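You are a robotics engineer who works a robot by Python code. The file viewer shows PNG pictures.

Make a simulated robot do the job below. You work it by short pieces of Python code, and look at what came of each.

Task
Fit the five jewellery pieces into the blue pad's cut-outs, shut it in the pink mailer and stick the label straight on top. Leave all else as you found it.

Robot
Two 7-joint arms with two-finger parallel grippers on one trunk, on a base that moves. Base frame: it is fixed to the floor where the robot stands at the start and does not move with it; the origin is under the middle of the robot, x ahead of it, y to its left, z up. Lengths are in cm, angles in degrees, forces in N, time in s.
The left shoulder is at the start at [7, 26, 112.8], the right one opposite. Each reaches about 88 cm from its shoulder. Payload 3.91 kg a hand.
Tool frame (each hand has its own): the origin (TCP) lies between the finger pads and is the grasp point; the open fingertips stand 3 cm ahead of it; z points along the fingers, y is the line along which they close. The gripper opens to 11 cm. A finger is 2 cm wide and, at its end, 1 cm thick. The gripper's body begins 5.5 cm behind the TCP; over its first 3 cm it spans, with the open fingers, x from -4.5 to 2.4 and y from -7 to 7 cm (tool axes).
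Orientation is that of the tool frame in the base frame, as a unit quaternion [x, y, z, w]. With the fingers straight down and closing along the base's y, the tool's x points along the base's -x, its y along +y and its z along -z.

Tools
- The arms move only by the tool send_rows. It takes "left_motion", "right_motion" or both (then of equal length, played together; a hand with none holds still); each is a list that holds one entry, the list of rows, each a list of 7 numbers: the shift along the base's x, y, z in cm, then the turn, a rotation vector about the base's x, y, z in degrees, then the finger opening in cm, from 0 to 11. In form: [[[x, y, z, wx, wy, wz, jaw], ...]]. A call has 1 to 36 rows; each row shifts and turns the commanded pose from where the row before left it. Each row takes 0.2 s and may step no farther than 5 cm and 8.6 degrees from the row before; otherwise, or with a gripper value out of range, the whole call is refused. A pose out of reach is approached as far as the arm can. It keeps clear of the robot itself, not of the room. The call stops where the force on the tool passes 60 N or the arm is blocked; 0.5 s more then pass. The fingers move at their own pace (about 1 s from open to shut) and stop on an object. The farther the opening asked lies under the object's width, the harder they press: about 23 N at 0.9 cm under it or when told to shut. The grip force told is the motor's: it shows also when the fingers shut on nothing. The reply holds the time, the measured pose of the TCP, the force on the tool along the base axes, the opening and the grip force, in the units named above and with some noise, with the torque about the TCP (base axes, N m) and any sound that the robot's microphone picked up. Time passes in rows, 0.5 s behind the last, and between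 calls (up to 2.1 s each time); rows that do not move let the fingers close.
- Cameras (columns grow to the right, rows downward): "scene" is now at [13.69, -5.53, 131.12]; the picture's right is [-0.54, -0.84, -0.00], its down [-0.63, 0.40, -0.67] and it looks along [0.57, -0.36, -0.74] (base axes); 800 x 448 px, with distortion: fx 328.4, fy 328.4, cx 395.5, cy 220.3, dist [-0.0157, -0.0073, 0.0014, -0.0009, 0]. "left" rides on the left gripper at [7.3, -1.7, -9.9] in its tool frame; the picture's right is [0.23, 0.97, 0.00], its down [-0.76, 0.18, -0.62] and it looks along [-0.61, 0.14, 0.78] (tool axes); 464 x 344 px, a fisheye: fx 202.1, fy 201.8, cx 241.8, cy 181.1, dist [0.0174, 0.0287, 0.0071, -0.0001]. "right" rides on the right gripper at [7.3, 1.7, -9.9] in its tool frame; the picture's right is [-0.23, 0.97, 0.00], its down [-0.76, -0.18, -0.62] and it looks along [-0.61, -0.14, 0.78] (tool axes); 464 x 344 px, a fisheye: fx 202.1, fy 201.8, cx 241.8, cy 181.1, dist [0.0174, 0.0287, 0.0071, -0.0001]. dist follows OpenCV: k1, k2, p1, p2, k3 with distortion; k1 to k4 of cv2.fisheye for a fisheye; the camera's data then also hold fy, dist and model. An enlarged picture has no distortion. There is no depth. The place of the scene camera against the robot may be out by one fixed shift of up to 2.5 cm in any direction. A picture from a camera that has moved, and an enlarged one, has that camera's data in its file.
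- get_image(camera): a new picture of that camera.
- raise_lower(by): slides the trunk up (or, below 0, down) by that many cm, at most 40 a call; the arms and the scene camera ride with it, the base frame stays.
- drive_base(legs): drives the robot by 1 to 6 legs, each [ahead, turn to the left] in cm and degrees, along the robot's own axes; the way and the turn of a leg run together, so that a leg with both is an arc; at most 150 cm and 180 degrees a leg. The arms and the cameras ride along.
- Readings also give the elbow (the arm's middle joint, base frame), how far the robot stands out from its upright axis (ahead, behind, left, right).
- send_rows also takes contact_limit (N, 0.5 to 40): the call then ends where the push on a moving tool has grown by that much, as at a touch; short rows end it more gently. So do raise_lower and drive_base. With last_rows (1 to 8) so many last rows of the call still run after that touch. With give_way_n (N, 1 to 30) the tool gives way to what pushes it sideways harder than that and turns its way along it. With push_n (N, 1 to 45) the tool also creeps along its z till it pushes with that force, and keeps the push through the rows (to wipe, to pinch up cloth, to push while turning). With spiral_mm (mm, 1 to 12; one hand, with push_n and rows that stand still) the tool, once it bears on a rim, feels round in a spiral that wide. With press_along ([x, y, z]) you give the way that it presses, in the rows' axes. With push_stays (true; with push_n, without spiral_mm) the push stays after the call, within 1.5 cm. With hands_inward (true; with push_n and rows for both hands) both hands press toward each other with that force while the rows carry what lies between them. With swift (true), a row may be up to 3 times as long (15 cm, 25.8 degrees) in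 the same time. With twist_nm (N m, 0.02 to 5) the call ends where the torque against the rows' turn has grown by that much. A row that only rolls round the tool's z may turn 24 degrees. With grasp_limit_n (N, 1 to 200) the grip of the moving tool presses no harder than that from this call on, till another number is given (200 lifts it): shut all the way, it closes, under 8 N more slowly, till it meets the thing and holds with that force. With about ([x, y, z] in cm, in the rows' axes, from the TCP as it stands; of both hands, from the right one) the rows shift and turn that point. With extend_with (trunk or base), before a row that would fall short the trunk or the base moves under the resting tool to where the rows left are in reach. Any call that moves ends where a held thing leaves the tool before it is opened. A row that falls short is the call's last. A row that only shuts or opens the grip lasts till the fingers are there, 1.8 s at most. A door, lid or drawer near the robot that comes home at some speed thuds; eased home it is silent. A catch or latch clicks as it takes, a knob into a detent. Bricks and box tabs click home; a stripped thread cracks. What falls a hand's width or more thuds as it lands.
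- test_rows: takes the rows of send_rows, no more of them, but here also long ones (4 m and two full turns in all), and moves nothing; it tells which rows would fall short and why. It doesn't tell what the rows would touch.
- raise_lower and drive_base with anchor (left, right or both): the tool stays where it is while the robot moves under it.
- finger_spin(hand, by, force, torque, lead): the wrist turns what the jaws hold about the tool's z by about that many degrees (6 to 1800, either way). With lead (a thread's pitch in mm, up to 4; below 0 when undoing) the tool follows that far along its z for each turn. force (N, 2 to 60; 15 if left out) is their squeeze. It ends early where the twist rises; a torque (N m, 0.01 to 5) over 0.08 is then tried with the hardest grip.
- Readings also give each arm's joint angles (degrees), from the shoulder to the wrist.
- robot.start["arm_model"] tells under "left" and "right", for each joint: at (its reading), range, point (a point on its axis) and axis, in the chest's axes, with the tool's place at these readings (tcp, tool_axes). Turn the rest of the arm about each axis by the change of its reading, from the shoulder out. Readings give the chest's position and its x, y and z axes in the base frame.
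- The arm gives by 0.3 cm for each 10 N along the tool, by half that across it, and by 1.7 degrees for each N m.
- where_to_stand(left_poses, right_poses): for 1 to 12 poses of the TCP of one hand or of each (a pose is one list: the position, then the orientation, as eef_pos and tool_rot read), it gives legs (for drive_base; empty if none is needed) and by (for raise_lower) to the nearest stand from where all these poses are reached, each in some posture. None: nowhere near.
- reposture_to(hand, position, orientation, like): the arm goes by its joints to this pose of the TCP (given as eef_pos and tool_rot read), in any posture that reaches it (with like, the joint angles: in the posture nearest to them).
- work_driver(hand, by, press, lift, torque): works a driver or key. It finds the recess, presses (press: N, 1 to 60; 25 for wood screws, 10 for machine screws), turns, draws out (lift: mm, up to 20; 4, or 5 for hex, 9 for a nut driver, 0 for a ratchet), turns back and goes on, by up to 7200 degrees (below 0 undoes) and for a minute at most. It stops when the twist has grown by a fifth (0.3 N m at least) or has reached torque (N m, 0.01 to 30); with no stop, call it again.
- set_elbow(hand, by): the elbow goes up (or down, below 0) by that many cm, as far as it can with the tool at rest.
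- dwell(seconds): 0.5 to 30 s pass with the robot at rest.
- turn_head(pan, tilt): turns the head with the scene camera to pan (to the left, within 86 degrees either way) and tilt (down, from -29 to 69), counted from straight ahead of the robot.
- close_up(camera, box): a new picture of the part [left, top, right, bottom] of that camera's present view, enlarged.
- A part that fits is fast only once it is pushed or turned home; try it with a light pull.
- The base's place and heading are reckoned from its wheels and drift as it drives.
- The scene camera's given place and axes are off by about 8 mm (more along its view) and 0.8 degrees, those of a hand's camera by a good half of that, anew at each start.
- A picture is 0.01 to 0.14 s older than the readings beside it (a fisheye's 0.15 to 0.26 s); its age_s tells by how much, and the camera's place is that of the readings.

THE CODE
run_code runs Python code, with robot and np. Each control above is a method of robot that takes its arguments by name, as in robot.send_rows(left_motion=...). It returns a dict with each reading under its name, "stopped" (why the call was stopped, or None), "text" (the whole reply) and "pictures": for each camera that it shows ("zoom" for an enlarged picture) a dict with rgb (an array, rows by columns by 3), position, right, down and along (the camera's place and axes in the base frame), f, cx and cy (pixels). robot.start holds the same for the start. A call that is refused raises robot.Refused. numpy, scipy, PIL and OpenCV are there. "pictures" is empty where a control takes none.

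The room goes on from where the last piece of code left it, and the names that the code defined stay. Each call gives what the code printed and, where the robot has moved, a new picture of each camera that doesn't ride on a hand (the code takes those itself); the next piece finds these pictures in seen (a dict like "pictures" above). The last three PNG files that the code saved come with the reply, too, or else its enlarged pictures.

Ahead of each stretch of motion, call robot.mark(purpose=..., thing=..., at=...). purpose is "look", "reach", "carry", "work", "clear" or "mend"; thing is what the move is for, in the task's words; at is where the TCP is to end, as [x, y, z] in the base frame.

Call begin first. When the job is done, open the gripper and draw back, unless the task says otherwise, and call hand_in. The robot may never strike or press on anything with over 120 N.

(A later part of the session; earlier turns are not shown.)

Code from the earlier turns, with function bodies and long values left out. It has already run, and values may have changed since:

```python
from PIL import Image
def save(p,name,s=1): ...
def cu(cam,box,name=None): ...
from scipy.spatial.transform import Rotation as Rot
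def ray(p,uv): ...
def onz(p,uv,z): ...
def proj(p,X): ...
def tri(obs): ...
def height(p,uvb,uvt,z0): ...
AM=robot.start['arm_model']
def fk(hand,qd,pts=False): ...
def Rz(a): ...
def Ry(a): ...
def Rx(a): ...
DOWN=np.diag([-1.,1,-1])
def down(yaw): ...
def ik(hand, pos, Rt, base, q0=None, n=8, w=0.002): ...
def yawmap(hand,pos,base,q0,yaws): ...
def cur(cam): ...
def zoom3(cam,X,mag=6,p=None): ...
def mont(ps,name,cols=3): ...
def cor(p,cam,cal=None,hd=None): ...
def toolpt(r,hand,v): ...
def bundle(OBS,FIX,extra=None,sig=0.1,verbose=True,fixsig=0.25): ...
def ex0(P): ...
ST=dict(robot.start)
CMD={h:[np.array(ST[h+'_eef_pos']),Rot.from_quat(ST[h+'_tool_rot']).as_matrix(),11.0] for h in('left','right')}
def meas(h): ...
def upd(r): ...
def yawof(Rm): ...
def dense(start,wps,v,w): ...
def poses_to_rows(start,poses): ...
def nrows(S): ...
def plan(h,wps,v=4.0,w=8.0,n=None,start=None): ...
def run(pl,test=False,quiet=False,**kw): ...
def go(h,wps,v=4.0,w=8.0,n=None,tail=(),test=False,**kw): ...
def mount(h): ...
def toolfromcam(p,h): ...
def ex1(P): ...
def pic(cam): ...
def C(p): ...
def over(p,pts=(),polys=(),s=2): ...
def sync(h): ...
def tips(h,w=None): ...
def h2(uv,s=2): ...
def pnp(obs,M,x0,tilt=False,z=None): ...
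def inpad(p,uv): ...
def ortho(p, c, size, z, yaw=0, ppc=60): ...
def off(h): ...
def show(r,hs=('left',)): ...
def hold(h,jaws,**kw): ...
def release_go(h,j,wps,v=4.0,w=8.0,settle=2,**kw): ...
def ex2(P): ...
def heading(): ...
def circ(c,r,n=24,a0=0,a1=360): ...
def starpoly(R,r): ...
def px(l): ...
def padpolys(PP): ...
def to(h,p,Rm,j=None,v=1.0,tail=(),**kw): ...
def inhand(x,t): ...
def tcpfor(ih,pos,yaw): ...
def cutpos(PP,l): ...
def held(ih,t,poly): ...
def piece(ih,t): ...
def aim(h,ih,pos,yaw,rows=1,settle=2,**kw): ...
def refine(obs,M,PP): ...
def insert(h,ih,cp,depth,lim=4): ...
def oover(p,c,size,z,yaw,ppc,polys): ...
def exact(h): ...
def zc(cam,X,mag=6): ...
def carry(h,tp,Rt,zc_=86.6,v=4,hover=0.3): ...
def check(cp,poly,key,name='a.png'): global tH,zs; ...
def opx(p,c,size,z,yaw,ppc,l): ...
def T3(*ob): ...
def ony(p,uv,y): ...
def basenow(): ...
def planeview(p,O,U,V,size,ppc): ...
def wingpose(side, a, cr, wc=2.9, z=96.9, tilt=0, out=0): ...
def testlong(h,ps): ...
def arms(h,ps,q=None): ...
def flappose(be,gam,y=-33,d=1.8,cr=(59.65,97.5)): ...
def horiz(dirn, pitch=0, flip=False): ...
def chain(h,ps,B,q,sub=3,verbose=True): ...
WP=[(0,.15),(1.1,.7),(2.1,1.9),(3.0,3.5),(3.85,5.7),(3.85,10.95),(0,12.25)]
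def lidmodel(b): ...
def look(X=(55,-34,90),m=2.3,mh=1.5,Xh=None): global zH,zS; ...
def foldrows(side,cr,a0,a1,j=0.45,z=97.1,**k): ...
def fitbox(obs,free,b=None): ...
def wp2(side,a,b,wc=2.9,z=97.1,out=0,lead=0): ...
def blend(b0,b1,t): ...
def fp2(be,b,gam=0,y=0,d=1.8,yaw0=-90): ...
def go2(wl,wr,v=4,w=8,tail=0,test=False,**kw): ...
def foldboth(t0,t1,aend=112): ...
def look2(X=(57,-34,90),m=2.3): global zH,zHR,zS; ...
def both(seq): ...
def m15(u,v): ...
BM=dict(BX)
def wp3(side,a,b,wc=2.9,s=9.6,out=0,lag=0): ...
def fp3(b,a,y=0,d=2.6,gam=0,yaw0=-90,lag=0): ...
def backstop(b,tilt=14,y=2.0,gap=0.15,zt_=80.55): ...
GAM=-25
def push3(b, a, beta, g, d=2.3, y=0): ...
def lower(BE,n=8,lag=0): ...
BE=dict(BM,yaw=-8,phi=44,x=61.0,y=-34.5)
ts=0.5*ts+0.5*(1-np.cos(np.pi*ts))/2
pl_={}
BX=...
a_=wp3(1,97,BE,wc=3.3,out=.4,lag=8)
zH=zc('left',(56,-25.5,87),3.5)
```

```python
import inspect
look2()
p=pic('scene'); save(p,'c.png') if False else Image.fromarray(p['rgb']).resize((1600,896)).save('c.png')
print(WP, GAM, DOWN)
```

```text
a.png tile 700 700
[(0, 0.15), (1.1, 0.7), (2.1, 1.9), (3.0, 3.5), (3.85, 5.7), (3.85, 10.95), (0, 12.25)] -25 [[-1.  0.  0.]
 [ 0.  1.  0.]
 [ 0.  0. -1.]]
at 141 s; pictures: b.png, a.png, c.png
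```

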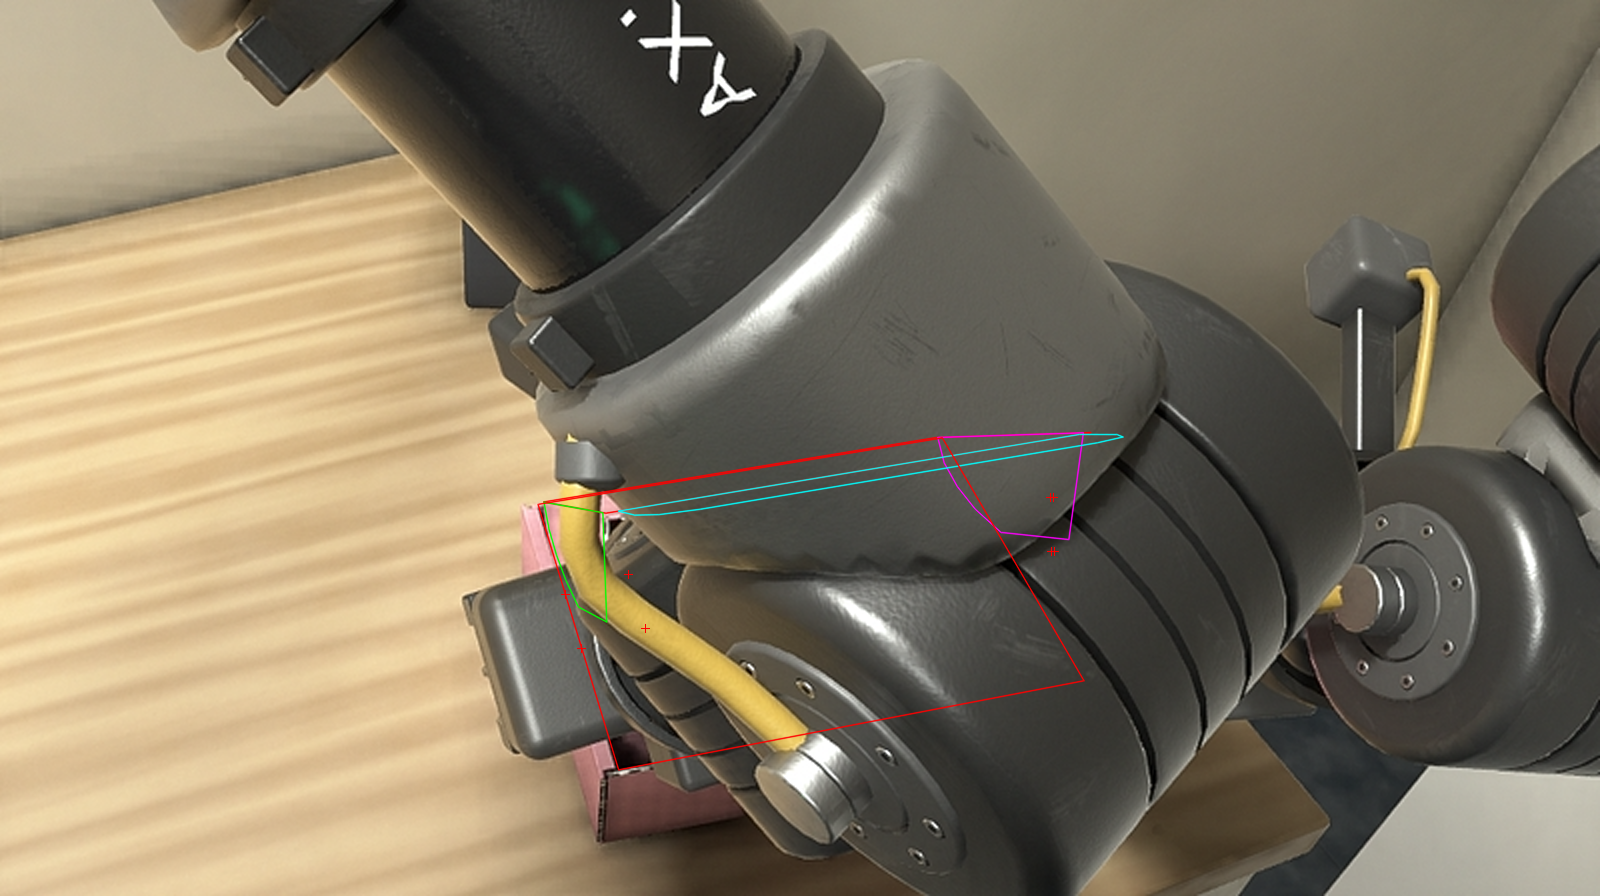

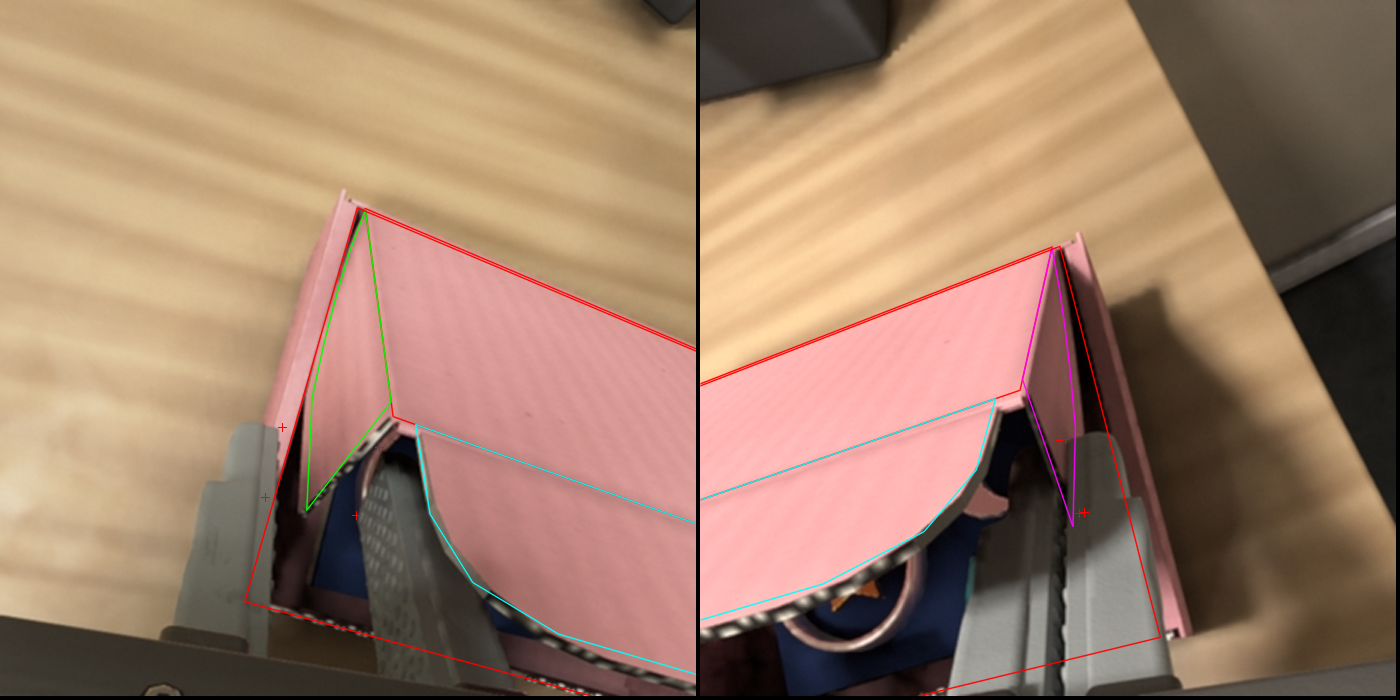

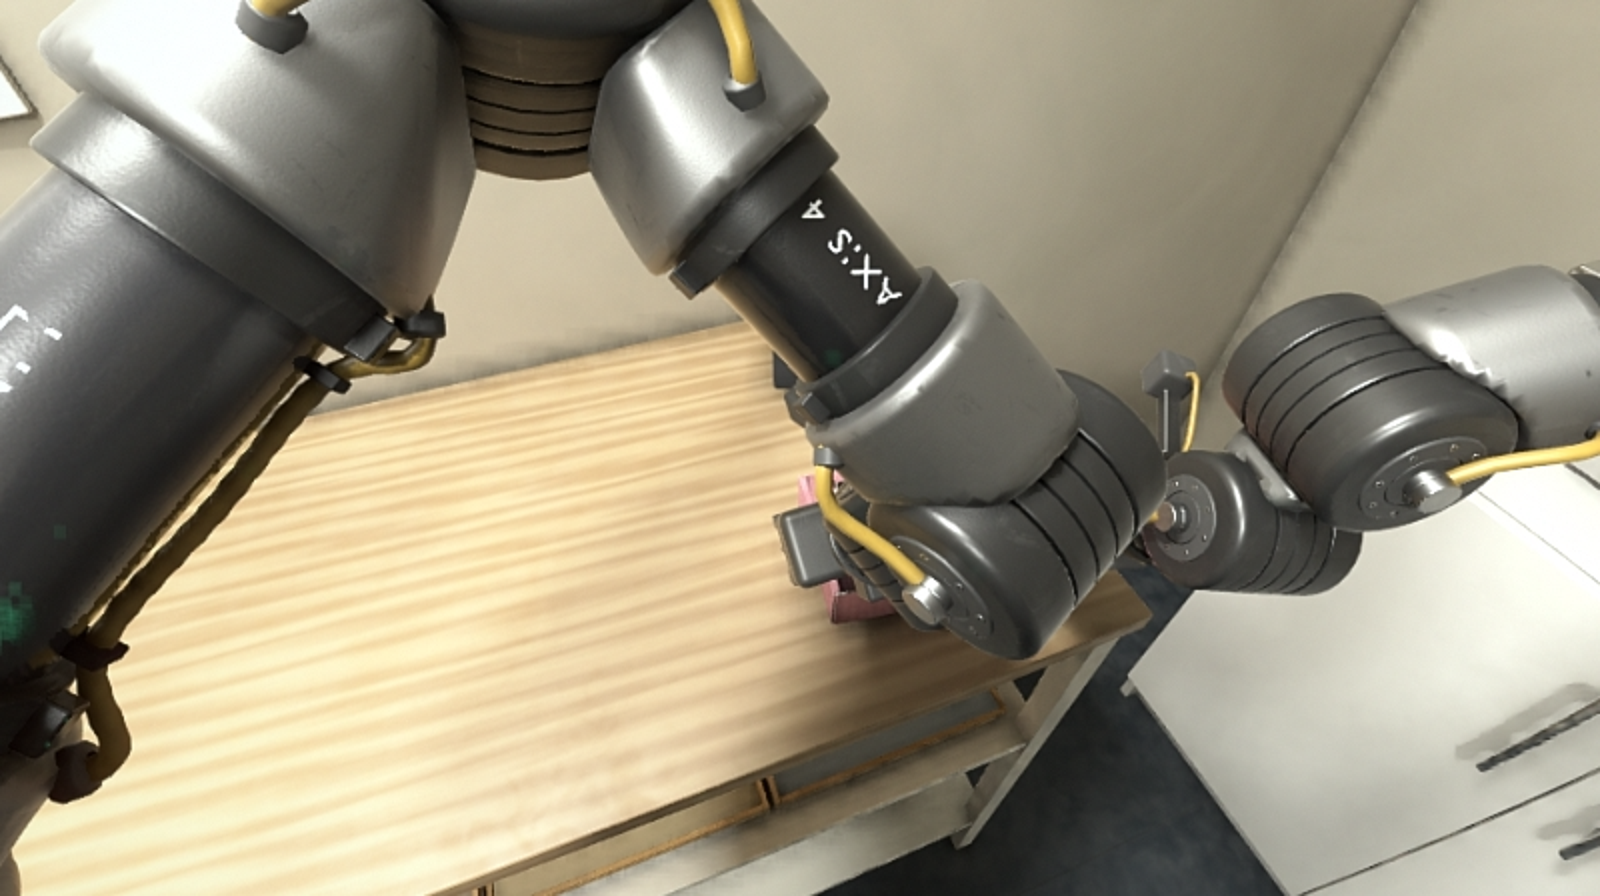

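```python
def boxpts(b,step=.4):
    m=lidmodel(b); out={}
    for k in('lid','aL','aR','aF'):
        P=m[k]; c=P.mean(0); pts=[]
        for i in range(len(P)):
            A,B=P[i],P[(i+1)%len(P)]; n=max(2,int(np.linalg.norm(B-A)/step))
            for t in np.linspace(0,1,n):
                for u in (1,.8,.6,.4,.2): pts.append(c+(A+(B-A)*t-c)*u)
        out[k]=np.array(pts)
    P=np.array([[-13.26,9.6,0],[.09,9.6,0],[.09,-9.6,0],[-13.26,-9.6,0]]); pts=[]
    for i in range(4):
        A,B=P[i],P[(i+1)%4]
        for t in np.linspace(0,1,45):
            for z in(0,-1.2,-2.4,-3.6,-4.8): pts.append(A+(B-A)*t+[0,0,z])
    out['wall']=np.array(pts)@Rz(b['yaw']).T+[b['x'],b['y'],b['z']]
    return out
def sdbox(P,lo,hi):
    c=(np.array(lo)+hi)/2; h=(np.array(hi)-lo)/2; q=np.abs(P-c)-h
    return np.linalg.norm(np.maximum(q,0),axis=1)+np.minimum(q.max(1),0)
def clear(pose,b):
    p,Rm,j=pose; o={}
    for k,P in boxpts(b).items():
        Q=(P-p)@Rm; Qa=Q.copy(); Qa[:,1]=np.abs(Qa[:,1])
        f=np.minimum(sdbox(Qa,[-1,j/2,0],[1,j/2+1,3]),sdbox(Qa,[-1,j/2,-5.5],[1,j/2+1.6,0])).min()
        bd=sdbox(Q,[-4.5,-7,-14],[2.4,7,-5.5]).min(); o[k]=(round(f,1),round(bd,1))
    return o
B46=dict(BX)
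p1,R1=wp3(1,97,BE,wc=5.3,out=.4,lag=9,s=9.9)
yb=Rz(-8)[:,1]; xb=Rz(-8)[:,0]
p2=p1+yb*4.2+[.3,0,.3]; R2=Rz(-8)@Ry(4)@Rz(8)@R1
pb,Rb=backstop(BE,tilt=12,y=2.0,gap=.3)
print(p1,p2,pb)
wl=[(p1,R1,2.4,0.6),(p2,R2,2.4,1.5),((55,-19.5,96),Rz(-8)@Ry(-14)@down(-180),2.4,4),(pb+xb*3.5+[0,0,11],Rz(-8)@Ry(-4)@down(-180),7,4),(pb+xb*2.8+[0,0,3],Rz(-8)@Ry(-6)@down(-180),7)]
ps=plan('left',wl,v=2.5,w=6)
for q in ps: print(q[0].round(1),round(q[2],1),clear(q,B46))
run({'left':ps},test=True)
```

```text
[ 49.7  -24.3   90.23] [ 50.58 -20.14  90.53] [ 62.95 -32.75  83.48]
[ 50.8 -24.3  91.1] 2.4 {'lid': (np.float64(2.6), np.float64(4.9)), 'aL': (np.float64(1.0), np.float64(5.6)), 'aR': (np.float64(14.2), np.float64(12.1)), 'aF': (np.float64(2.1), np.float64(0.8)), 'wall': (np.float64(3.2), np.float64(9.4))}
[ 49.9 -23.5  90.3] 2.4 {'lid': (np.float64(3.8), np.float64(5.1)), 'aL': (np.float64(0.9), np.float64(5.9)), 'aR': (np.float64(15.0), np.float64(12.7)), 'aF': (np.float64(3.2), np.float64(1.5)), 'wall': (np.float64(2.5), np.float64(9.5))}
[ 50.4 -21.1  90.5] 2.4 {'lid': (np.float64(3.5), np.float64(4.9)), 'aL': (np.float64(0.7), np.float64(5.5)), 'aR': (np.float64(17.4), np.float64(14.8)), 'aF': (np.float64(3.1), np.float64(1.0)), 'wall': (np.float64(2.8), np.float64(9.7))}
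[ 51.6 -20.   91.8] 2.4 {'lid': (np.float64(2.5), np.float64(4.8)), 'aL': (np.float64(1.8), np.float64(5.3)), 'aR': (np.float64(18.6), np.float64(16.0)), 'aF': (np.float64(2.4), np.float64(0.9)), 'wall': (np.float64(4.2), np.float64(10.8))}
[ 52.9 -19.8  93.4] 2.4 {'lid': (np.float64(1.9), np.float64(5.5)), 'aL': (np.float64(2.0), np.float64(6.0)), 'aR': (np.float64(19.1), np.float64(16.4)), 'aF': (np.float64(2.3), np.float64(1.7)), 'wall': (np.float64(5.7), np.float64(12.4))}
[ 54.5 -20.   94.9] 2.5 {'lid': (np.float64(1.9), np.float64(6.3)), 'aL': (np.float64(2.1), np.float64(6.7)), 'aR': (np.float64(19.3), np.float64(16.6)), 'aF': (np.float64(2.2), np.float64(2.6)), 'wall': (np.float64(7.1), np.float64(14.1))}
[ 56.4 -21.3  95.7] 3.0 {'lid': (np.float64(1.2), np.float64(6.6)), 'aL': (np.float64(1.2), np.float64(7.0)), 'aR': (np.float64(18.2), np.float64(15.8)), 'aF': (np.float64(2.3), np.float64(3.1)), 'wall': (np.float64(7.7), np.float64(15.2))}
[ 58.  -23.2  95.6] 3.6 {'lid': (np.float64(1.8), np.float64(6.3)), 'aL': (np.float64(1.8), np.float64(6.7)), 'aR': (np.float64(16.6), np.float64(14.3)), 'aF': (np.float64(3.6), np.float64(3.7)), 'wall': (np.float64(7.7), np.float64(15.3))}
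[ 59.6 -25.   95.4] 4.3 {'lid': (np.float64(2.9), np.float64(6.1)), 'aL': (np.float64(3.4), np.float64(6.4)), 'aR': (np.float64(15.0), np.float64(12.7)), 'aF': (np.float64(5.3), np.float64(4.8)), 'wall': (np.float64(7.7), np.float64(15.2))}
[ 61.2 -26.9  95.2] 4.9 {'lid': (np.float64(4.0), np.float64(6.6)), 'aL': (np.float64(4.2), np.float64(6.8)), 'aR': (np.float64(13.5), np.float64(11.5)), 'aF': (np.float64(7.1), np.float64(6.2)), 'wall': (np.float64(7.3), np.float64(15.2))}
[ 62.7 -28.8  95. ] 5.5 {'lid': (np.float64(5.2), np.float64(7.5)), 'aL': (np.float64(5.2), np.float64(7.6)), 'aR': (np.float64(12.0), np.float64(10.8)), 'aF': (np.float64(8.8), np.float64(7.5)), 'wall': (np.float64(7.1), np.float64(15.1))}
[ 64.3 -30.7  94.7] 6.2 {'lid': (np.float64(6.3), np.float64(8.7)), 'aL': (np.float64(6.3), np.float64(8.7)), 'aR': (np.float64(10.9), np.float64(10.6)), 'aF': (np.float64(10.6), np.float64(8.8)), 'wall': (np.float64(7.1), np.float64(15.0))}
[ 65.7 -32.4  93.6] 6.7 {'lid': (np.float64(6.6), np.float64(9.3)), 'aL': (np.float64(6.8), np.float64(9.3)), 'aR': (np.float64(9.7), np.float64(10.3)), 'aF': (np.float64(12.1), np.float64(9.5)), 'wall': (np.float64(6.8), np.float64(14.0))}
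[ 66.1 -33.2  91.4] 7.0 {'lid': (np.float64(5.4), np.float64(8.1)), 'aL': (np.float64(5.9), np.float64(8.1)), 'aR': (np.float64(8.4), np.float64(8.9)), 'aF': (np.float64(12.5), np.float64(9.1)), 'wall': (np.float64(5.4), np.float64(11.7))}
[ 65.9 -33.2  88.9] 7.0 {'lid': (np.float64(4.1), np.float64(6.2)), 'aL': (np.float64(4.8), np.float64(6.2)), 'aR': (np.float64(7.6), np.float64(7.3)), 'aF': (np.float64(12.1), np.float64(8.5)), 'wall': (np.float64(4.0), np.float64(9.2))}
[ 65.8 -33.2  87.1] 7.0 {'lid': (np.float64(3.8), np.float64(4.7)), 'aL': (np.float64(4.5), np.float64(4.7)), 'aR': (np.float64(7.1), np.float64(6.1)), 'aF': (np.float64(11.9), np.float64(8.1)), 'wall': (np.float64(3.7), np.float64(7.4))}
[ 65.7 -33.1  86.5] 7.0 {'lid': (np.float64(3.6), np.float64(4.3)), 'aL': (np.float64(4.2), np.float64(4.3)), 'aR': (np.float64(6.9), np.float64(5.7)), 'aF': (np.float64(12.0), np.float64(8.0)), 'wall': (np.float64(3.6), np.float64(6.7))}
17 rows: every row is in reach
at 141 s; pictures: scene
```

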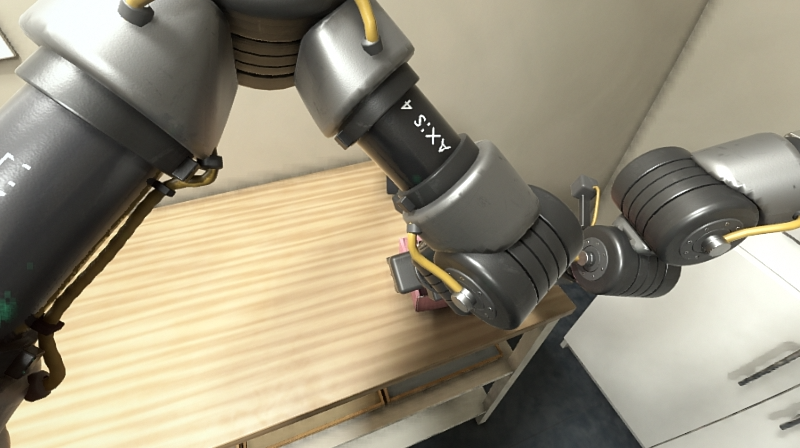

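```python
def clear2(pose,b): return {k:(float(v[0]),float(v[1])) for k,v in clear(pose,b).items()}
p1,R1=wp3(1,97,BE,wc=5.3,out=.4,lag=9,s=10.2)
p2=p1+yb*4.4+[.1,0,.3]; R2=Rz(-8)@Ry(4)@Rz(8)@R1
wl=[(p1,R1,2.4,0.6),(p2,R2,2.4,1.5),((54.5,-19.3,97),Rz(-8)@Ry(-14)@down(-180),2.4,4),(pb+xb*3.2+[0,0,11.5],Rz(-8)@Ry(-7)@down(-180),7,5),(pb+xb*2.2+[0,0,2.5],Rz(-8)@Ry(-8)@down(-180),7)]
ps=plan('left',wl,v=2.8,w=6); ps+=[ps[-1]]*1
for q in ps[:8]+ps[-2:]: print(q[0].round(1),round(q[2],1),clear2(q,B46))
t=run({'left':ps},test=True)
if 'every row is in reach' in t:
    robot.mark(purpose='reach',thing='pink mailer',at=[float(x) for x in pb.round(1)])
    r=run({'left':ps}); show(r,('right',)); look2()
```

```text
[ 50.7 -24.3  91.1] 2.4 {'lid': (2.6, 5.0), 'aL': (1.0, 5.7), 'aR': (14.2, 12.1), 'aF': (2.1, 0.9), 'wall': (3.2, 9.5)}
[ 49.6 -23.3  90.5] 2.4 {'lid': (3.9, 5.4), 'aL': (0.7, 6.2), 'aR': (15.2, 13.1), 'aF': (3.3, 1.7), 'wall': (2.8, 9.9)}
[ 50.2 -20.6  90.8] 2.4 {'lid': (3.7, 5.3), 'aL': (1.3, 5.9), 'aR': (17.9, 15.5), 'aF': (3.3, 1.3), 'wall': (3.2, 10.2)}
[ 51.4 -19.7  92.5] 2.4 {'lid': (2.5, 5.5), 'aL': (2.1, 6.0), 'aR': (18.9, 16.4), 'aF': (2.5, 1.6), 'wall': (4.9, 11.6)}
[ 52.7 -19.6  94.4] 2.4 {'lid': (2.3, 6.4), 'aL': (2.5, 6.9), 'aR': (19.5, 16.9), 'aF': (2.5, 2.7), 'wall': (6.7, 13.4)}
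[ 54.4 -20.   96. ] 2.6 {'lid': (2.3, 7.4), 'aL': (2.3, 7.8), 'aR': (19.4, 17.1), 'aF': (2.3, 3.8), 'wall': (8.2, 15.3)}
[ 56.5 -21.7  96.6] 3.2 {'lid': (1.5, 7.5), 'aL': (1.5, 7.9), 'aR': (17.9, 15.9), 'aF': (2.4, 4.1), 'wall': (8.7, 16.2)}
[ 58.3 -23.9  96.3] 3.9 {'lid': (2.6, 6.9), 'aL': (2.7, 7.3), 'aR': (16.0, 14.0), 'aF': (4.1, 4.5), 'wall': (8.5, 16.0)}
[ 65.1 -33.1  86. ] 7.0 {'lid': (3.0, 3.2), 'aL': (3.6, 3.2), 'aR': (6.5, 5.0), 'aF': (11.3, 7.0), 'wall': (2.9, 6.1)}
[ 65.1 -33.1  86. ] 7.0 {'lid': (3.0, 3.2), 'aL': (3.6, 3.2), 'aR': (6.5, 5.0), 'aF': (11.3, 7.0), 'wall': (2.9, 6.1)}
17 rows: every row is in reach
left t 144.6 pos [ 64.84 -33.13  86.03] cmd [ 65.13 -33.06  85.98] yaw 171.8 z [0.139, -0.018, -0.99] F [0.7, 0.6, 0.1] T [0.01, 0.01, 0.01] jaw 6.95 0.0 q [102, -17, -125, 51, -65, 24, -1]
right t 144.6 pos [ 48.65 -41.33  91.53] cmd [ 48.81 -41.28  91.39] yaw 162.5 z [0.717, -0.1, -0.69] F [0.4, 0.4, 0.2] T [-0.03, 0.0, -0.06] jaw 0.13 13.6 q [111, 31, -123, 135, -52, -47, -7]
a.png tile 700 700
at 145 s; pictures: scene, b.png, a.png
```

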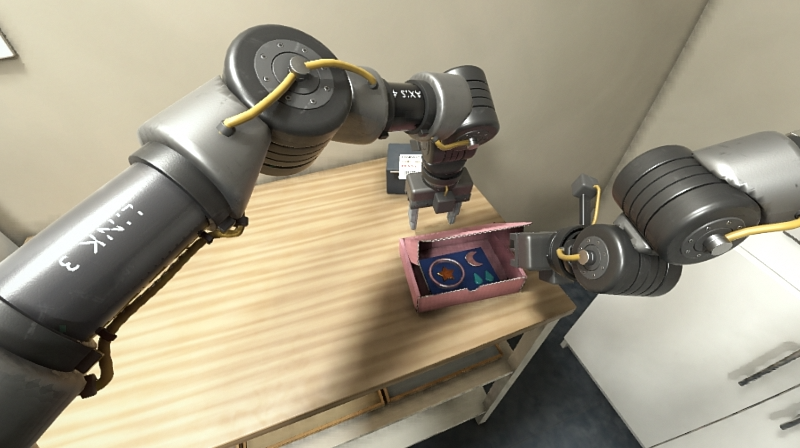

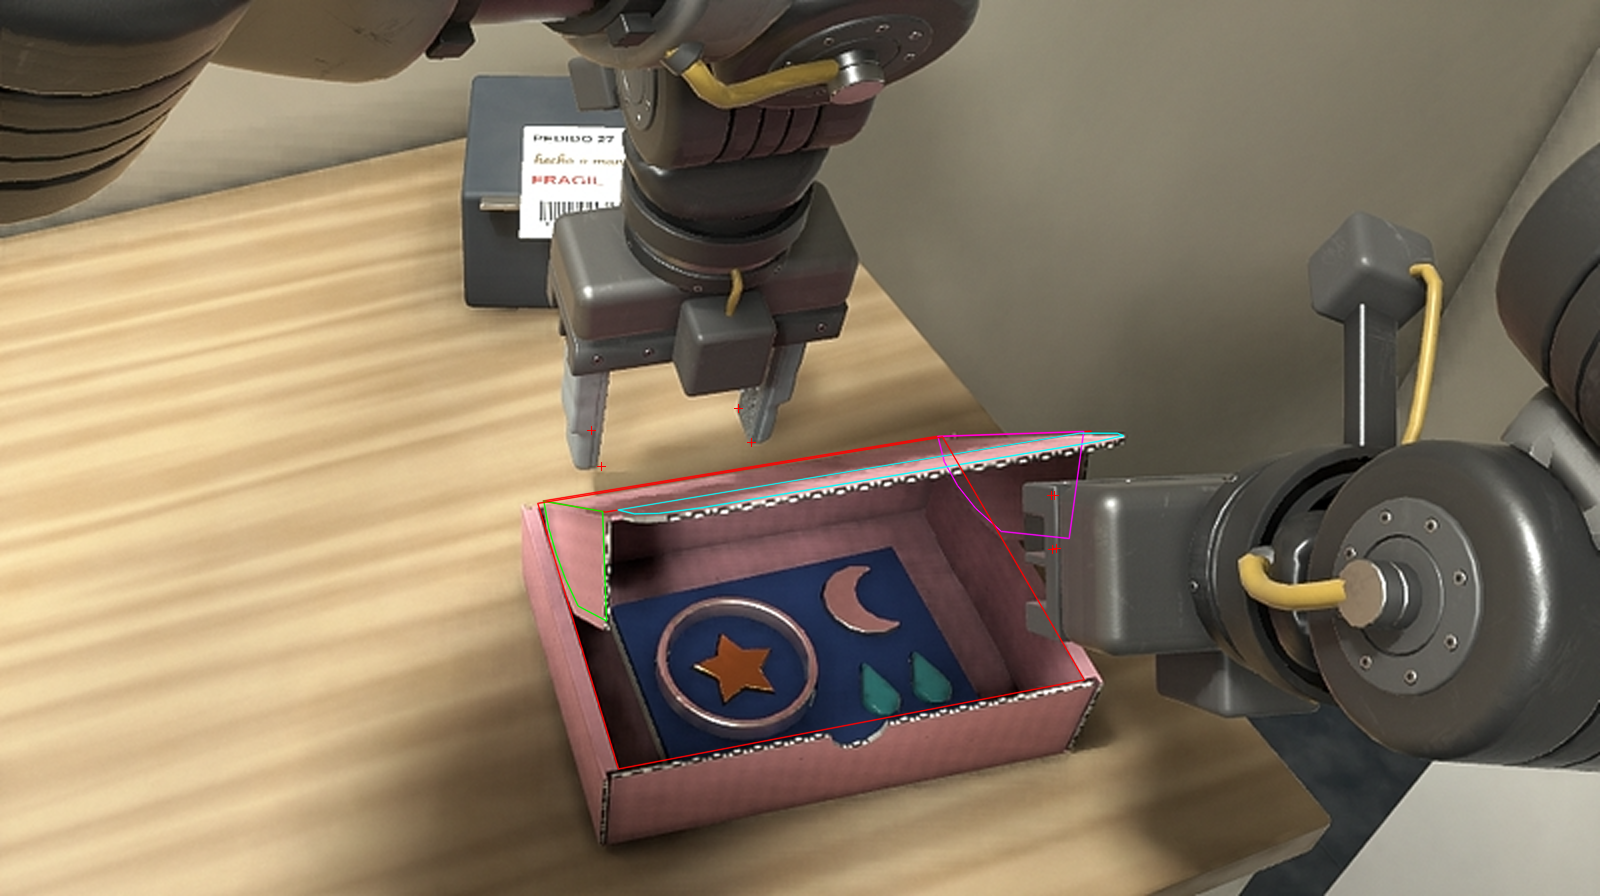

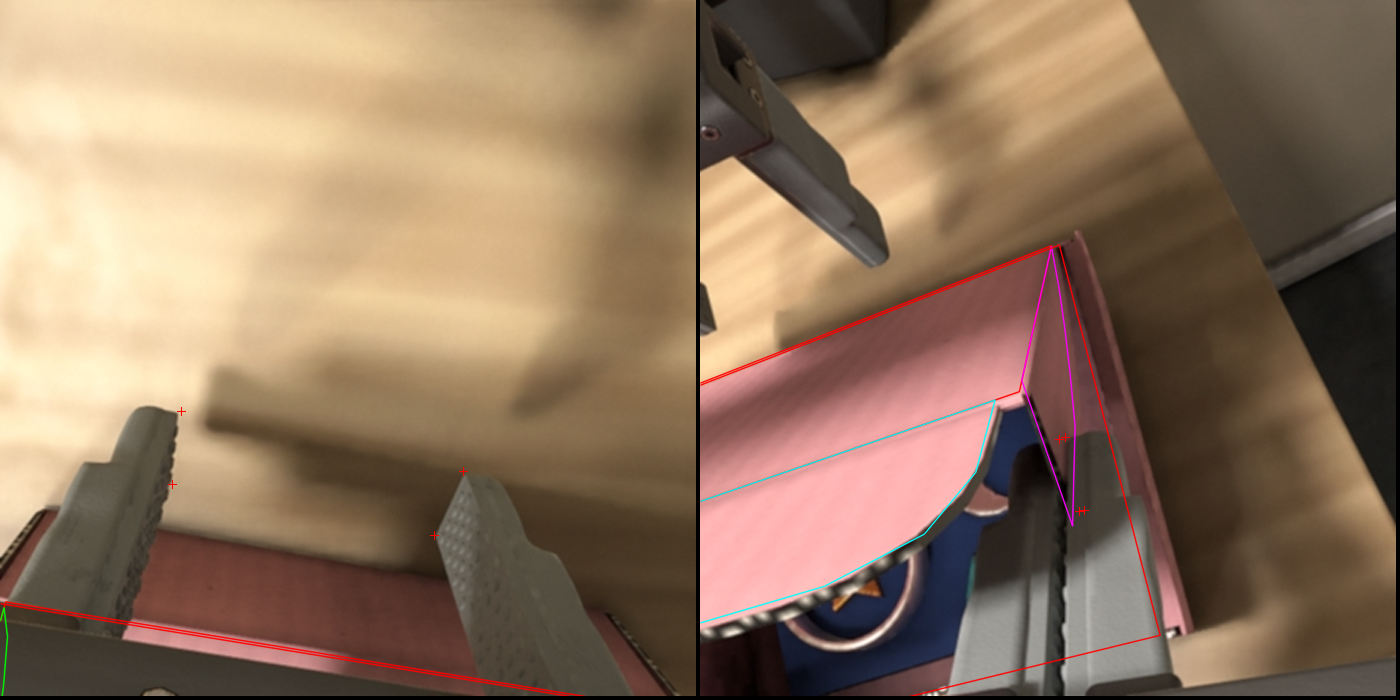

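```python
t,Rt=exact('left')
for uv in [(688,395),(768,382)]:
    o=C(zS)['position']; d=ray(C(zS),h2(uv)); ol=Rt.T@(np.array(o)-t); dl=Rt.T@d
    for xx in(-4.5,-4.2): print(uv,(ol+dl*(xx-ol[0])/dl[0]).round(2))
B=basenow(); print(B)
q=np.array(ST['right_joint angles'])
for dz in (0,4):
    Bz=np.array(B)+[0,0,dz,0]; print('dz',dz)
    b40=dict(BE,phi=40)
    seq=[wp3(-1,97,dict(BE,phi=ph),wc=3.0) for ph in(44,38,32)]+[wp3(-1,97,dict(BE,phi=36),wc=3.0,s=14),wp3(-1,97,dict(BE,phi=40),wc=2.5,s=18.5),push3(b40,0,50,2,d=5.6),push3(b40,0,50,.2)]+[push3(b40,a,50+a,.2) for a in(20,40,58)]
    chain('right',seq,Bz,q)
    print('left'); chain('left',[(pb,Rb)],Bz,np.array(ST['left_joint angles']))
print(AM['right']['range'])
```

```text
(688, 395) [-4.5  -1.62 -6.12]
(688, 395) [-4.2  -1.49 -5.71]
(768, 382) [-4.5   1.58 -6.18]
(768, 382) [-4.2   1.75 -5.77]
(9.65, -3.58, 112.62, np.float64(-25.517043289668905))
dz 0
   [ 48.8 -41.3  91.4] 0.0 [ 111   31 -123  135  -52  -47   -7] [ 26. -59. 123.] [ 35. -41. 112.] [ 35. -39. 105.]
   [ 48.2 -41.2  90.2] 0.0 [ 106   33 -123  137  -49  -59  -11] [ 26. -61. 120.] [ 34. -41. 109.] [ 33. -39. 102.]
   [ 47.7 -41.1  88.9] 0.0 [  91   42 -112  138  -39  -69  -34] [ 22. -64. 112.] [ 32. -44. 105.] [ 32. -39.  99.]
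   [ 44.5 -40.7  92.4] 0.58 [ 121   24 -147  144  -25  -65  -13] [ 27. -56. 128.] [ 31. -41. 111.] [ 30. -39. 103.]
   [ 41.9 -40.4  96.7] 3.38 [ 133   25 -147  144  -28  -48   -7] [ 24. -55. 135.] [ 30. -41. 117.] [ 31. -40. 109.]
   [ 44.1 -32.5  97.9] 1.02 [ 127   34 -145  144    0  -37   45] [ 21. -60. 130.] [ 29. -45. 114.] [ 31. -39. 109.]
   [ 47.1 -32.9  96.5] 0.0 [ 123   33 -144  140    1  -37   44] [ 23. -59. 129.] [ 31. -44. 113.] [ 33. -39. 108.]
   [ 46.2 -32.8  94.8] 0.0 [  85   48 -123  144   29  -49  -18] [ 18. -66. 109.] [ 25. -45. 100.] [ 29. -38. 101.]
   [ 45.9 -32.7  93. ] 0.0 [  57   47 -113  138   55  -28  -59] [ 14. -63.  97.] [ 22. -42.  90.] [ 28. -38.  93.]
   [ 46.2 -32.8  91.3] 0.0 [  49   44 -112  126   63   -4  -66] [ 14. -61.  92.] [ 22. -41.  83.] [ 29. -38.  86.]
left
   [ 62.9 -32.8  83.5] 0.0 [ 100  -15 -123   61  -64   14    6] [ 54. -10. 117.] [ 56. -32. 109.] [ 59. -32. 102.]
dz 4
   [ 48.8 -41.3  91.4] 0.0 [ 104   32 -124  132  -47  -52  -14] [ 27. -60. 123.] [ 36. -42. 112.] [ 35. -39. 105.]
   [ 48.2 -41.2  90.2] 0.0 [  96   37 -121  134  -39  -63  -28] [ 25. -62. 118.] [ 34. -43. 109.] [ 33. -39. 102.]
   [ 47.7 -41.1  88.9] 0.01 [  69   49 -103  134    1  -69  -85] [ 16. -65. 106.] [ 28. -46. 100.] [ 32. -39.  99.]
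   [ 44.5 -40.7  92.4] 0.0 [ 110   31 -145  142  -12  -71  -34] [ 26. -60. 126.] [ 30. -43. 110.] [ 29. -39. 104.]
   [ 41.9 -40.4  96.7] 2.57 [ 123   26 -147  144  -27  -58  -12] [ 26. -57. 133.] [ 31. -42. 116.] [ 30. -40. 108.]
   [ 44.1 -32.5  97.9] 0.27 [ 115   38 -140  144    0  -43   36] [ 22. -62. 128.] [ 29. -45. 113.] [ 30. -39. 109.]
   [ 47.1 -32.9  96.5] 0.0 [ 113   36 -140  138    1  -40   35] [ 23. -62. 127.] [ 31. -45. 112.] [ 33. -39. 108.]
   [ 46.2 -32.8  94.8] 0.0 [  76   48 -122  140   35  -45  -28] [ 17. -65. 108.] [ 25. -45.  99.] [ 29. -38. 101.]
   [ 45.9 -32.7  93. ] 0.0 [  55   46 -116  132   57  -22  -58] [ 14. -62.  99.] [ 21. -42.  90.] [ 28. -38.  93.]
   [ 46.2 -32.8  91.3] 0.0 [  47   41 -115  119   66    0  -64] [ 14. -60.  95.] [ 22. -41.  84.] [ 29. -38.  86.]
left
   [ 62.9 -32.8  83.5] 0.0 [  96  -16 -126   58  -61   12    6] [ 54. -10. 118.] [ 56. -32. 109.] [ 59. -32. 102.]
[[-66.0, 170.0], [-23.0, 147.0], [-147.0, 147.0], [2.0, 144.0], [-84.0, 84.0], [-115.0, 115.0], [-172.0, 172.0]]
at 145 s; pictures: none, as the robot has not moved
```

```python
for dz in (9,13):
    Bz=np.array(B)+[0,0,dz,0]; print('dz',dz)
    b40=dict(BE,phi=40)
    seq=[wp3(-1,97,dict(BE,phi=ph),wc=3.0) for ph in(44,38,33)]+[wp3(-1,97,dict(BE,phi=36),wc=3.0,s=14,lag=6),wp3(-1,97,dict(BE,phi=40),wc=2.5,s=18,lag=6),push3(b40,0,46,2,d=5.3),push3(b40,0,50,.2)]+[push3(b40,a,50+a,.2) for a in(20,40,58)]+[push3(dict(BE,phi=30),107,67,3),push3(dict(BE,phi=10),100,67,3)]
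    chain('right',seq,Bz,q)
    print('left'); ql,_=chain('left',[(pb,Rb),((50,-33,88),down(-188)),((65,-25,98),Rz(-100)@Ry(45)@Rz(100)@horiz(-100)),((77.5,-27,87.3),horiz(-100)),((52,-28,86.5),horiz(-86,10))],Bz,np.array(ST['left_joint angles']))
```

```text
dz 9
   [ 48.8 -41.3  91.4] 0.0 [  95   34 -125  128  -36  -57  -28] [ 26. -61. 123.] [ 35. -43. 111.] [ 35. -39. 105.]
   [ 48.2 -41.2  90.2] 0.0 [  85   41 -123  129  -10  -65  -59] [ 22. -64. 117.] [ 32. -45. 106.] [ 33. -39. 102.]
   [ 47.8 -41.1  89.1] 0.0 [  69   44 -120  128   32  -65 -104] [ 18. -64. 110.] [ 27. -45.  99.] [ 32. -39.  99.]
   [ 44.7 -40.7  92.6] 0.0 [ 106   27 -147  137  -14  -66  -30] [ 28. -59. 129.] [ 32. -43. 112.] [ 31. -39. 105.]
   [ 42.5 -40.5  96.6] 0.0 [ 117   21 -147  143  -32  -60   -5] [ 29. -55. 135.] [ 31. -40. 118.] [ 29. -39. 110.]
   [ 44.4 -32.5  97.9] 0.0 [ 106   38 -137  140   -2  -42   33] [ 23. -63. 128.] [ 30. -45. 114.] [ 31. -39. 110.]
   [ 47.1 -32.9  96.5] 0.0 [  99   39 -134  135    4  -42   24] [ 23. -63. 124.] [ 31. -46. 111.] [ 33. -39. 108.]
   [ 46.2 -32.8  94.8] 0.0 [  68   46 -122  134   41  -39  -34] [ 17. -64. 109.] [ 24. -44.  99.] [ 29. -38. 101.]
   [ 45.9 -32.7  93. ] 0.0 [  51   43 -119  124   60  -16  -56] [ 14. -61. 102.] [ 21. -42.  91.] [ 28. -38.  93.]
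   [ 46.2 -32.8  91.3] 0.0 [  44   38 -117  109   70    4  -59] [ 15. -58.  98.] [ 22. -40.  84.] [ 29. -38.  86.]
   [ 46.  -32.8  88.8] 0.0 [  62   44 -123  127   41  -35  -32] [ 17. -63. 107.] [ 24. -44.  95.] [ 29. -38.  96.]
   [ 45.  -32.6  84.5] 0.0 [  57   43 -124  121   45  -30  -35] [ 16. -62. 104.] [ 22. -43.  91.] [ 28. -38.  91.]
left
   [ 62.9 -32.8  83.5] 0.0 [  90  -18 -129   52  -58   11    4] [ 53. -11. 120.] [ 56. -32. 109.] [ 59. -32. 102.]
   [ 50 -33  88] 0.0 [  95  -18 -116   71  -65   13   18] [ 53. -11. 123.] [ 48. -32. 115.] [ 50. -33. 107.]
   [ 65 -25  98] 0.0 [ 70  27 -63  92 -64  -5 160] [ 64.  16. 111.] [ 69.  -6. 117.] [ 67. -12. 111.]
   [ 77.5 -27.   87.3] 0.01 [ 59  10 -75  22 -16  64 135] [ 58.   6. 103.] [77. -4. 92.] [81. -8. 87.]
   [ 52.  -28.   86.5] 0.0 [ 32  27 -72 104   1 -13 130] [51. 22. 93.] [51. -2. 90.] [51. -9. 90.]
dz 13
   [ 48.8 -41.3  91.4] 0.0 [  90   34 -129  124  -21  -59  -41] [ 26. -61. 124.] [ 35. -44. 111.] [ 35. -39. 105.]
   [ 48.2 -41.2  90.2] 0.0 [  82   38 -133  124   15  -64  -75] [ 23. -63. 119.] [ 30. -46. 105.] [ 33. -39. 102.]
   [ 47.8 -41.1  89.1] 0.0 [  72   38 -135  122   47  -62 -106] [ 22. -62. 114.] [ 27. -45.  99.] [ 32. -39.  99.]
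   [ 44.7 -40.7  92.6] 0.0 [  96   32 -146  132    4  -67  -53] [ 26. -61. 126.] [ 30. -45. 110.] [ 31. -39. 105.]
   [ 42.5 -40.5  96.6] 0.0 [ 108   25 -147  140  -25  -64  -17] [ 29. -58. 134.] [ 31. -42. 117.] [ 29. -39. 110.]
   [ 44.4 -32.5  97.9] 0.0 [  97   39 -136  137    4  -43   23] [ 23. -63. 127.] [ 29. -45. 113.] [ 31. -39. 110.]
   [ 47.1 -32.9  96.5] 0.0 [  91   39 -134  131   10  -42   15] [ 23. -63. 124.] [ 30. -46. 111.] [ 33. -39. 108.]
   [ 46.2 -32.8  94.8] 0.0 [  64   44 -125  129   46  -34  -36] [ 17. -63. 111.] [ 23. -44. 100.] [ 29. -38. 101.]
   [ 45.9 -32.7  93. ] 0.0 [  50   40 -123  117   64  -12  -53] [ 15. -60. 105.] [ 21. -41.  92.] [ 28. -38.  93.]
   [ 46.2 -32.8  91.3] 0.0 [  42   34 -120   99   74    7  -54] [ 15. -56. 100.] [ 21. -40.  84.] [ 29. -38.  86.]
   [ 46.  -32.8  88.8] 0.0 [  59   42 -126  120   45  -30  -32] [ 17. -62. 109.] [ 23. -44.  95.] [ 29. -38.  96.]
   [ 45.  -32.6  84.5] 0.0 [  54   40 -127  114   48  -26  -33] [ 17. -60. 106.] [ 22. -43.  92.] [ 28. -38.  91.]
left
   [ 62.9 -32.8  83.5] 0.0 [  84  -20 -132   46  -56   11    2] [ 52. -12. 120.] [ 56. -32. 109.] [ 59. -32. 102.]
   [ 50 -33  88] 0.0 [  90  -19 -119   67  -63   11   16] [ 52. -11. 124.] [ 49. -32. 115.] [ 50. -33. 107.]
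   [ 65 -25  98] 0.0 [ 65  26 -62  90 -62  -7 155] [ 63.  16. 112.] [ 69.  -6. 117.] [ 67. -12. 111.]
   [ 77.5 -27.   87.3] 1.26 [ 56   5 -81  10   0  70 146] [ 56.   3. 105.] [74. -4. 92.] [80. -8. 88.]
   [ 52.  -28.   86.5] 0.0 [ 37  27 -85  97  12  -7 132] [53. 21. 98.] [51. -2. 90.] [51. -9. 90.]
at 145 s; pictures: none, as the robot has not moved
```

```python
robot.mark(purpose='reach',thing='pink mailer',at=[44.4,-32.5,97.9])
r=upd(robot.raise_lower(by=9,anchor='both')); show(r,('left','right')); print(basenow())
look2()
```

```text
left t 146.7 pos [ 64.81 -33.15  86.01] cmd [ 65.13 -33.06  85.98] yaw 171.8 z [0.139, -0.019, -0.99] F [-0.6, -0.4, -0.3] T [-0.01, 0.0, 0.0] jaw 6.95 0.0 q [91, -19, -130, 43, -60, 21, -2]
right t 146.7 pos [ 48.63 -41.3   91.33] cmd [ 48.81 -41.28  91.39] yaw 162.6 z [0.717, -0.101, -0.689] F [-0.8, 0.2, 2.2] T [-0.03, -0.07, 0.0] jaw 0.13 13.3 q [94, 35, -123, 128, -37, -58, -30]
(9.55, -3.61, 121.77, np.float64(-25.511872613474623))
a.png tile 700 700
at 147 s; pictures: scene, b.png, a.png
```

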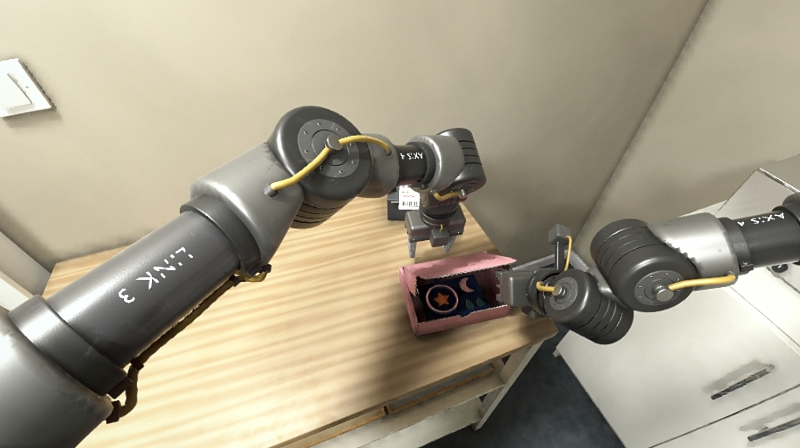

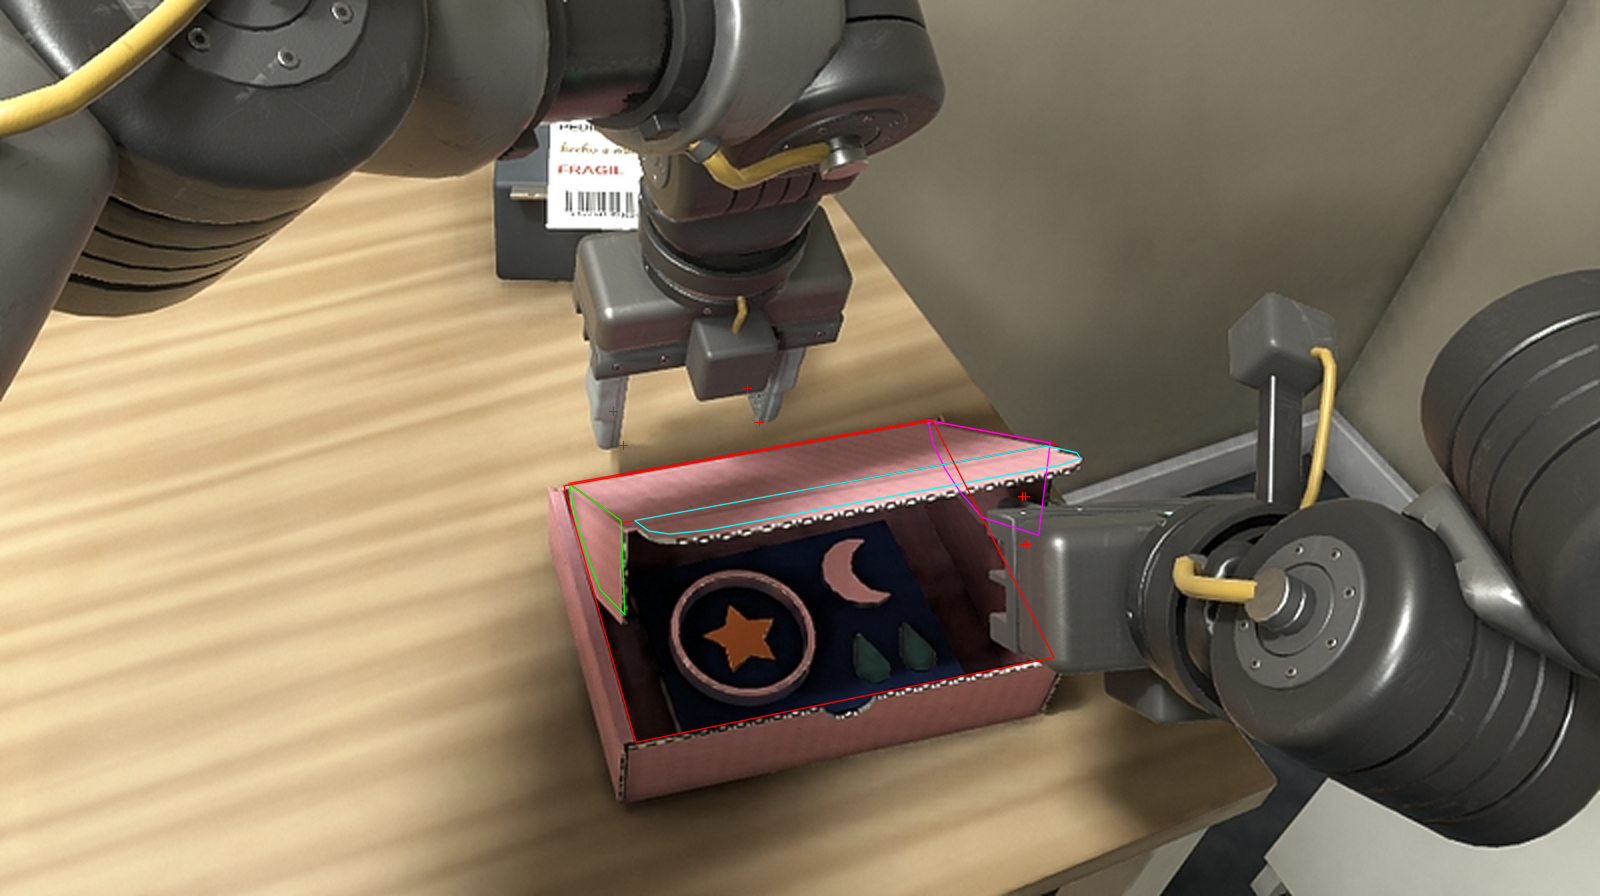

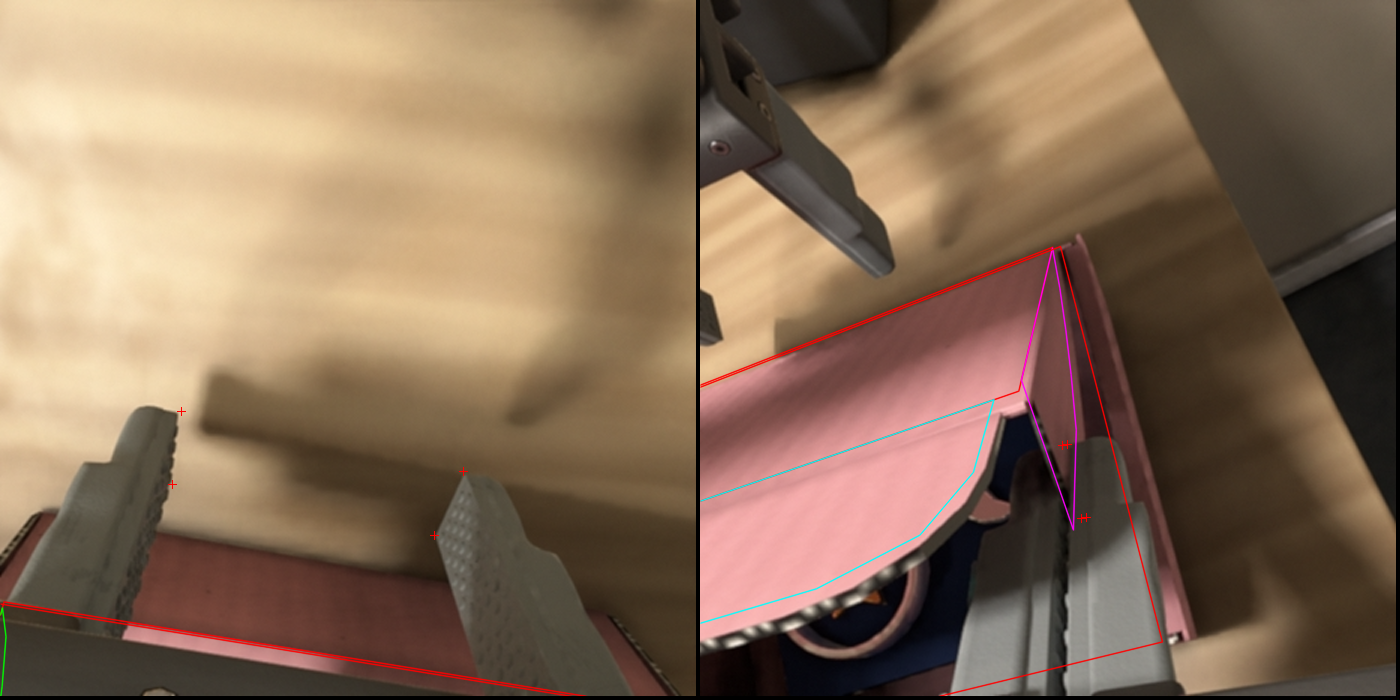

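```python
def syncm(h,n=4):
    e=[exact(h) for _ in range(n)]; CMD[h][0]=np.mean([x[0] for x in e],0); CMD[h][1]=Rot.from_matrix([x[1] for x in e]).mean().as_matrix()
syncm('left')
pb,Rb=backstop(BE,tilt=14,y=1.5,gap=.2,zt_=80.6)
wl=[(pb+xb*.9+[0,0,.3],Rz(-8)@Ry(-12)@down(-180),7,1),(pb,Rb,7)]
wr=[(*wp3(-1,97,dict(BE,phi=ph),wc=3.0),0,0) for ph in(40,36,33,31)]
t=go2(wl,wr,v=1,w=3,tail=1,test=True)
if 'every row is in reach' in t:
    robot.mark(purpose='work',thing='pink mailer',at=[float(x) for x in wr[-1][0].round(1)])
    r=go2(wl,wr,v=1,w=3,tail=2,contact_limit=15); BX['phi']=32; look2()
```

```text
8 rows: every row is in reach
left t 149.5 pos [ 62.79 -33.2   83.57] cmd [ 62.83 -33.24  83.51] yaw 172.2 z [0.241, -0.036, -0.97] F [0.4, -0.3, -0.5] T [0.03, 0.0, 0.01] jaw 6.95 0.0 q [88, -18, -123, 51, -63, 4, 1]
right t 149.5 pos [ 47.49 -41.02  88.81] cmd [ 47.62 -41.12  88.72] yaw 159.6 z [0.848, -0.118, -0.517] F [-0.6, -0.5, -0.2] T [0.03, 0.1, 0.03] jaw 0.13 13.5 q [62, 45, -115, 128, 41, -63, -117]
a.png tile 700 700
at 150 s; pictures: scene, b.png, a.png
```

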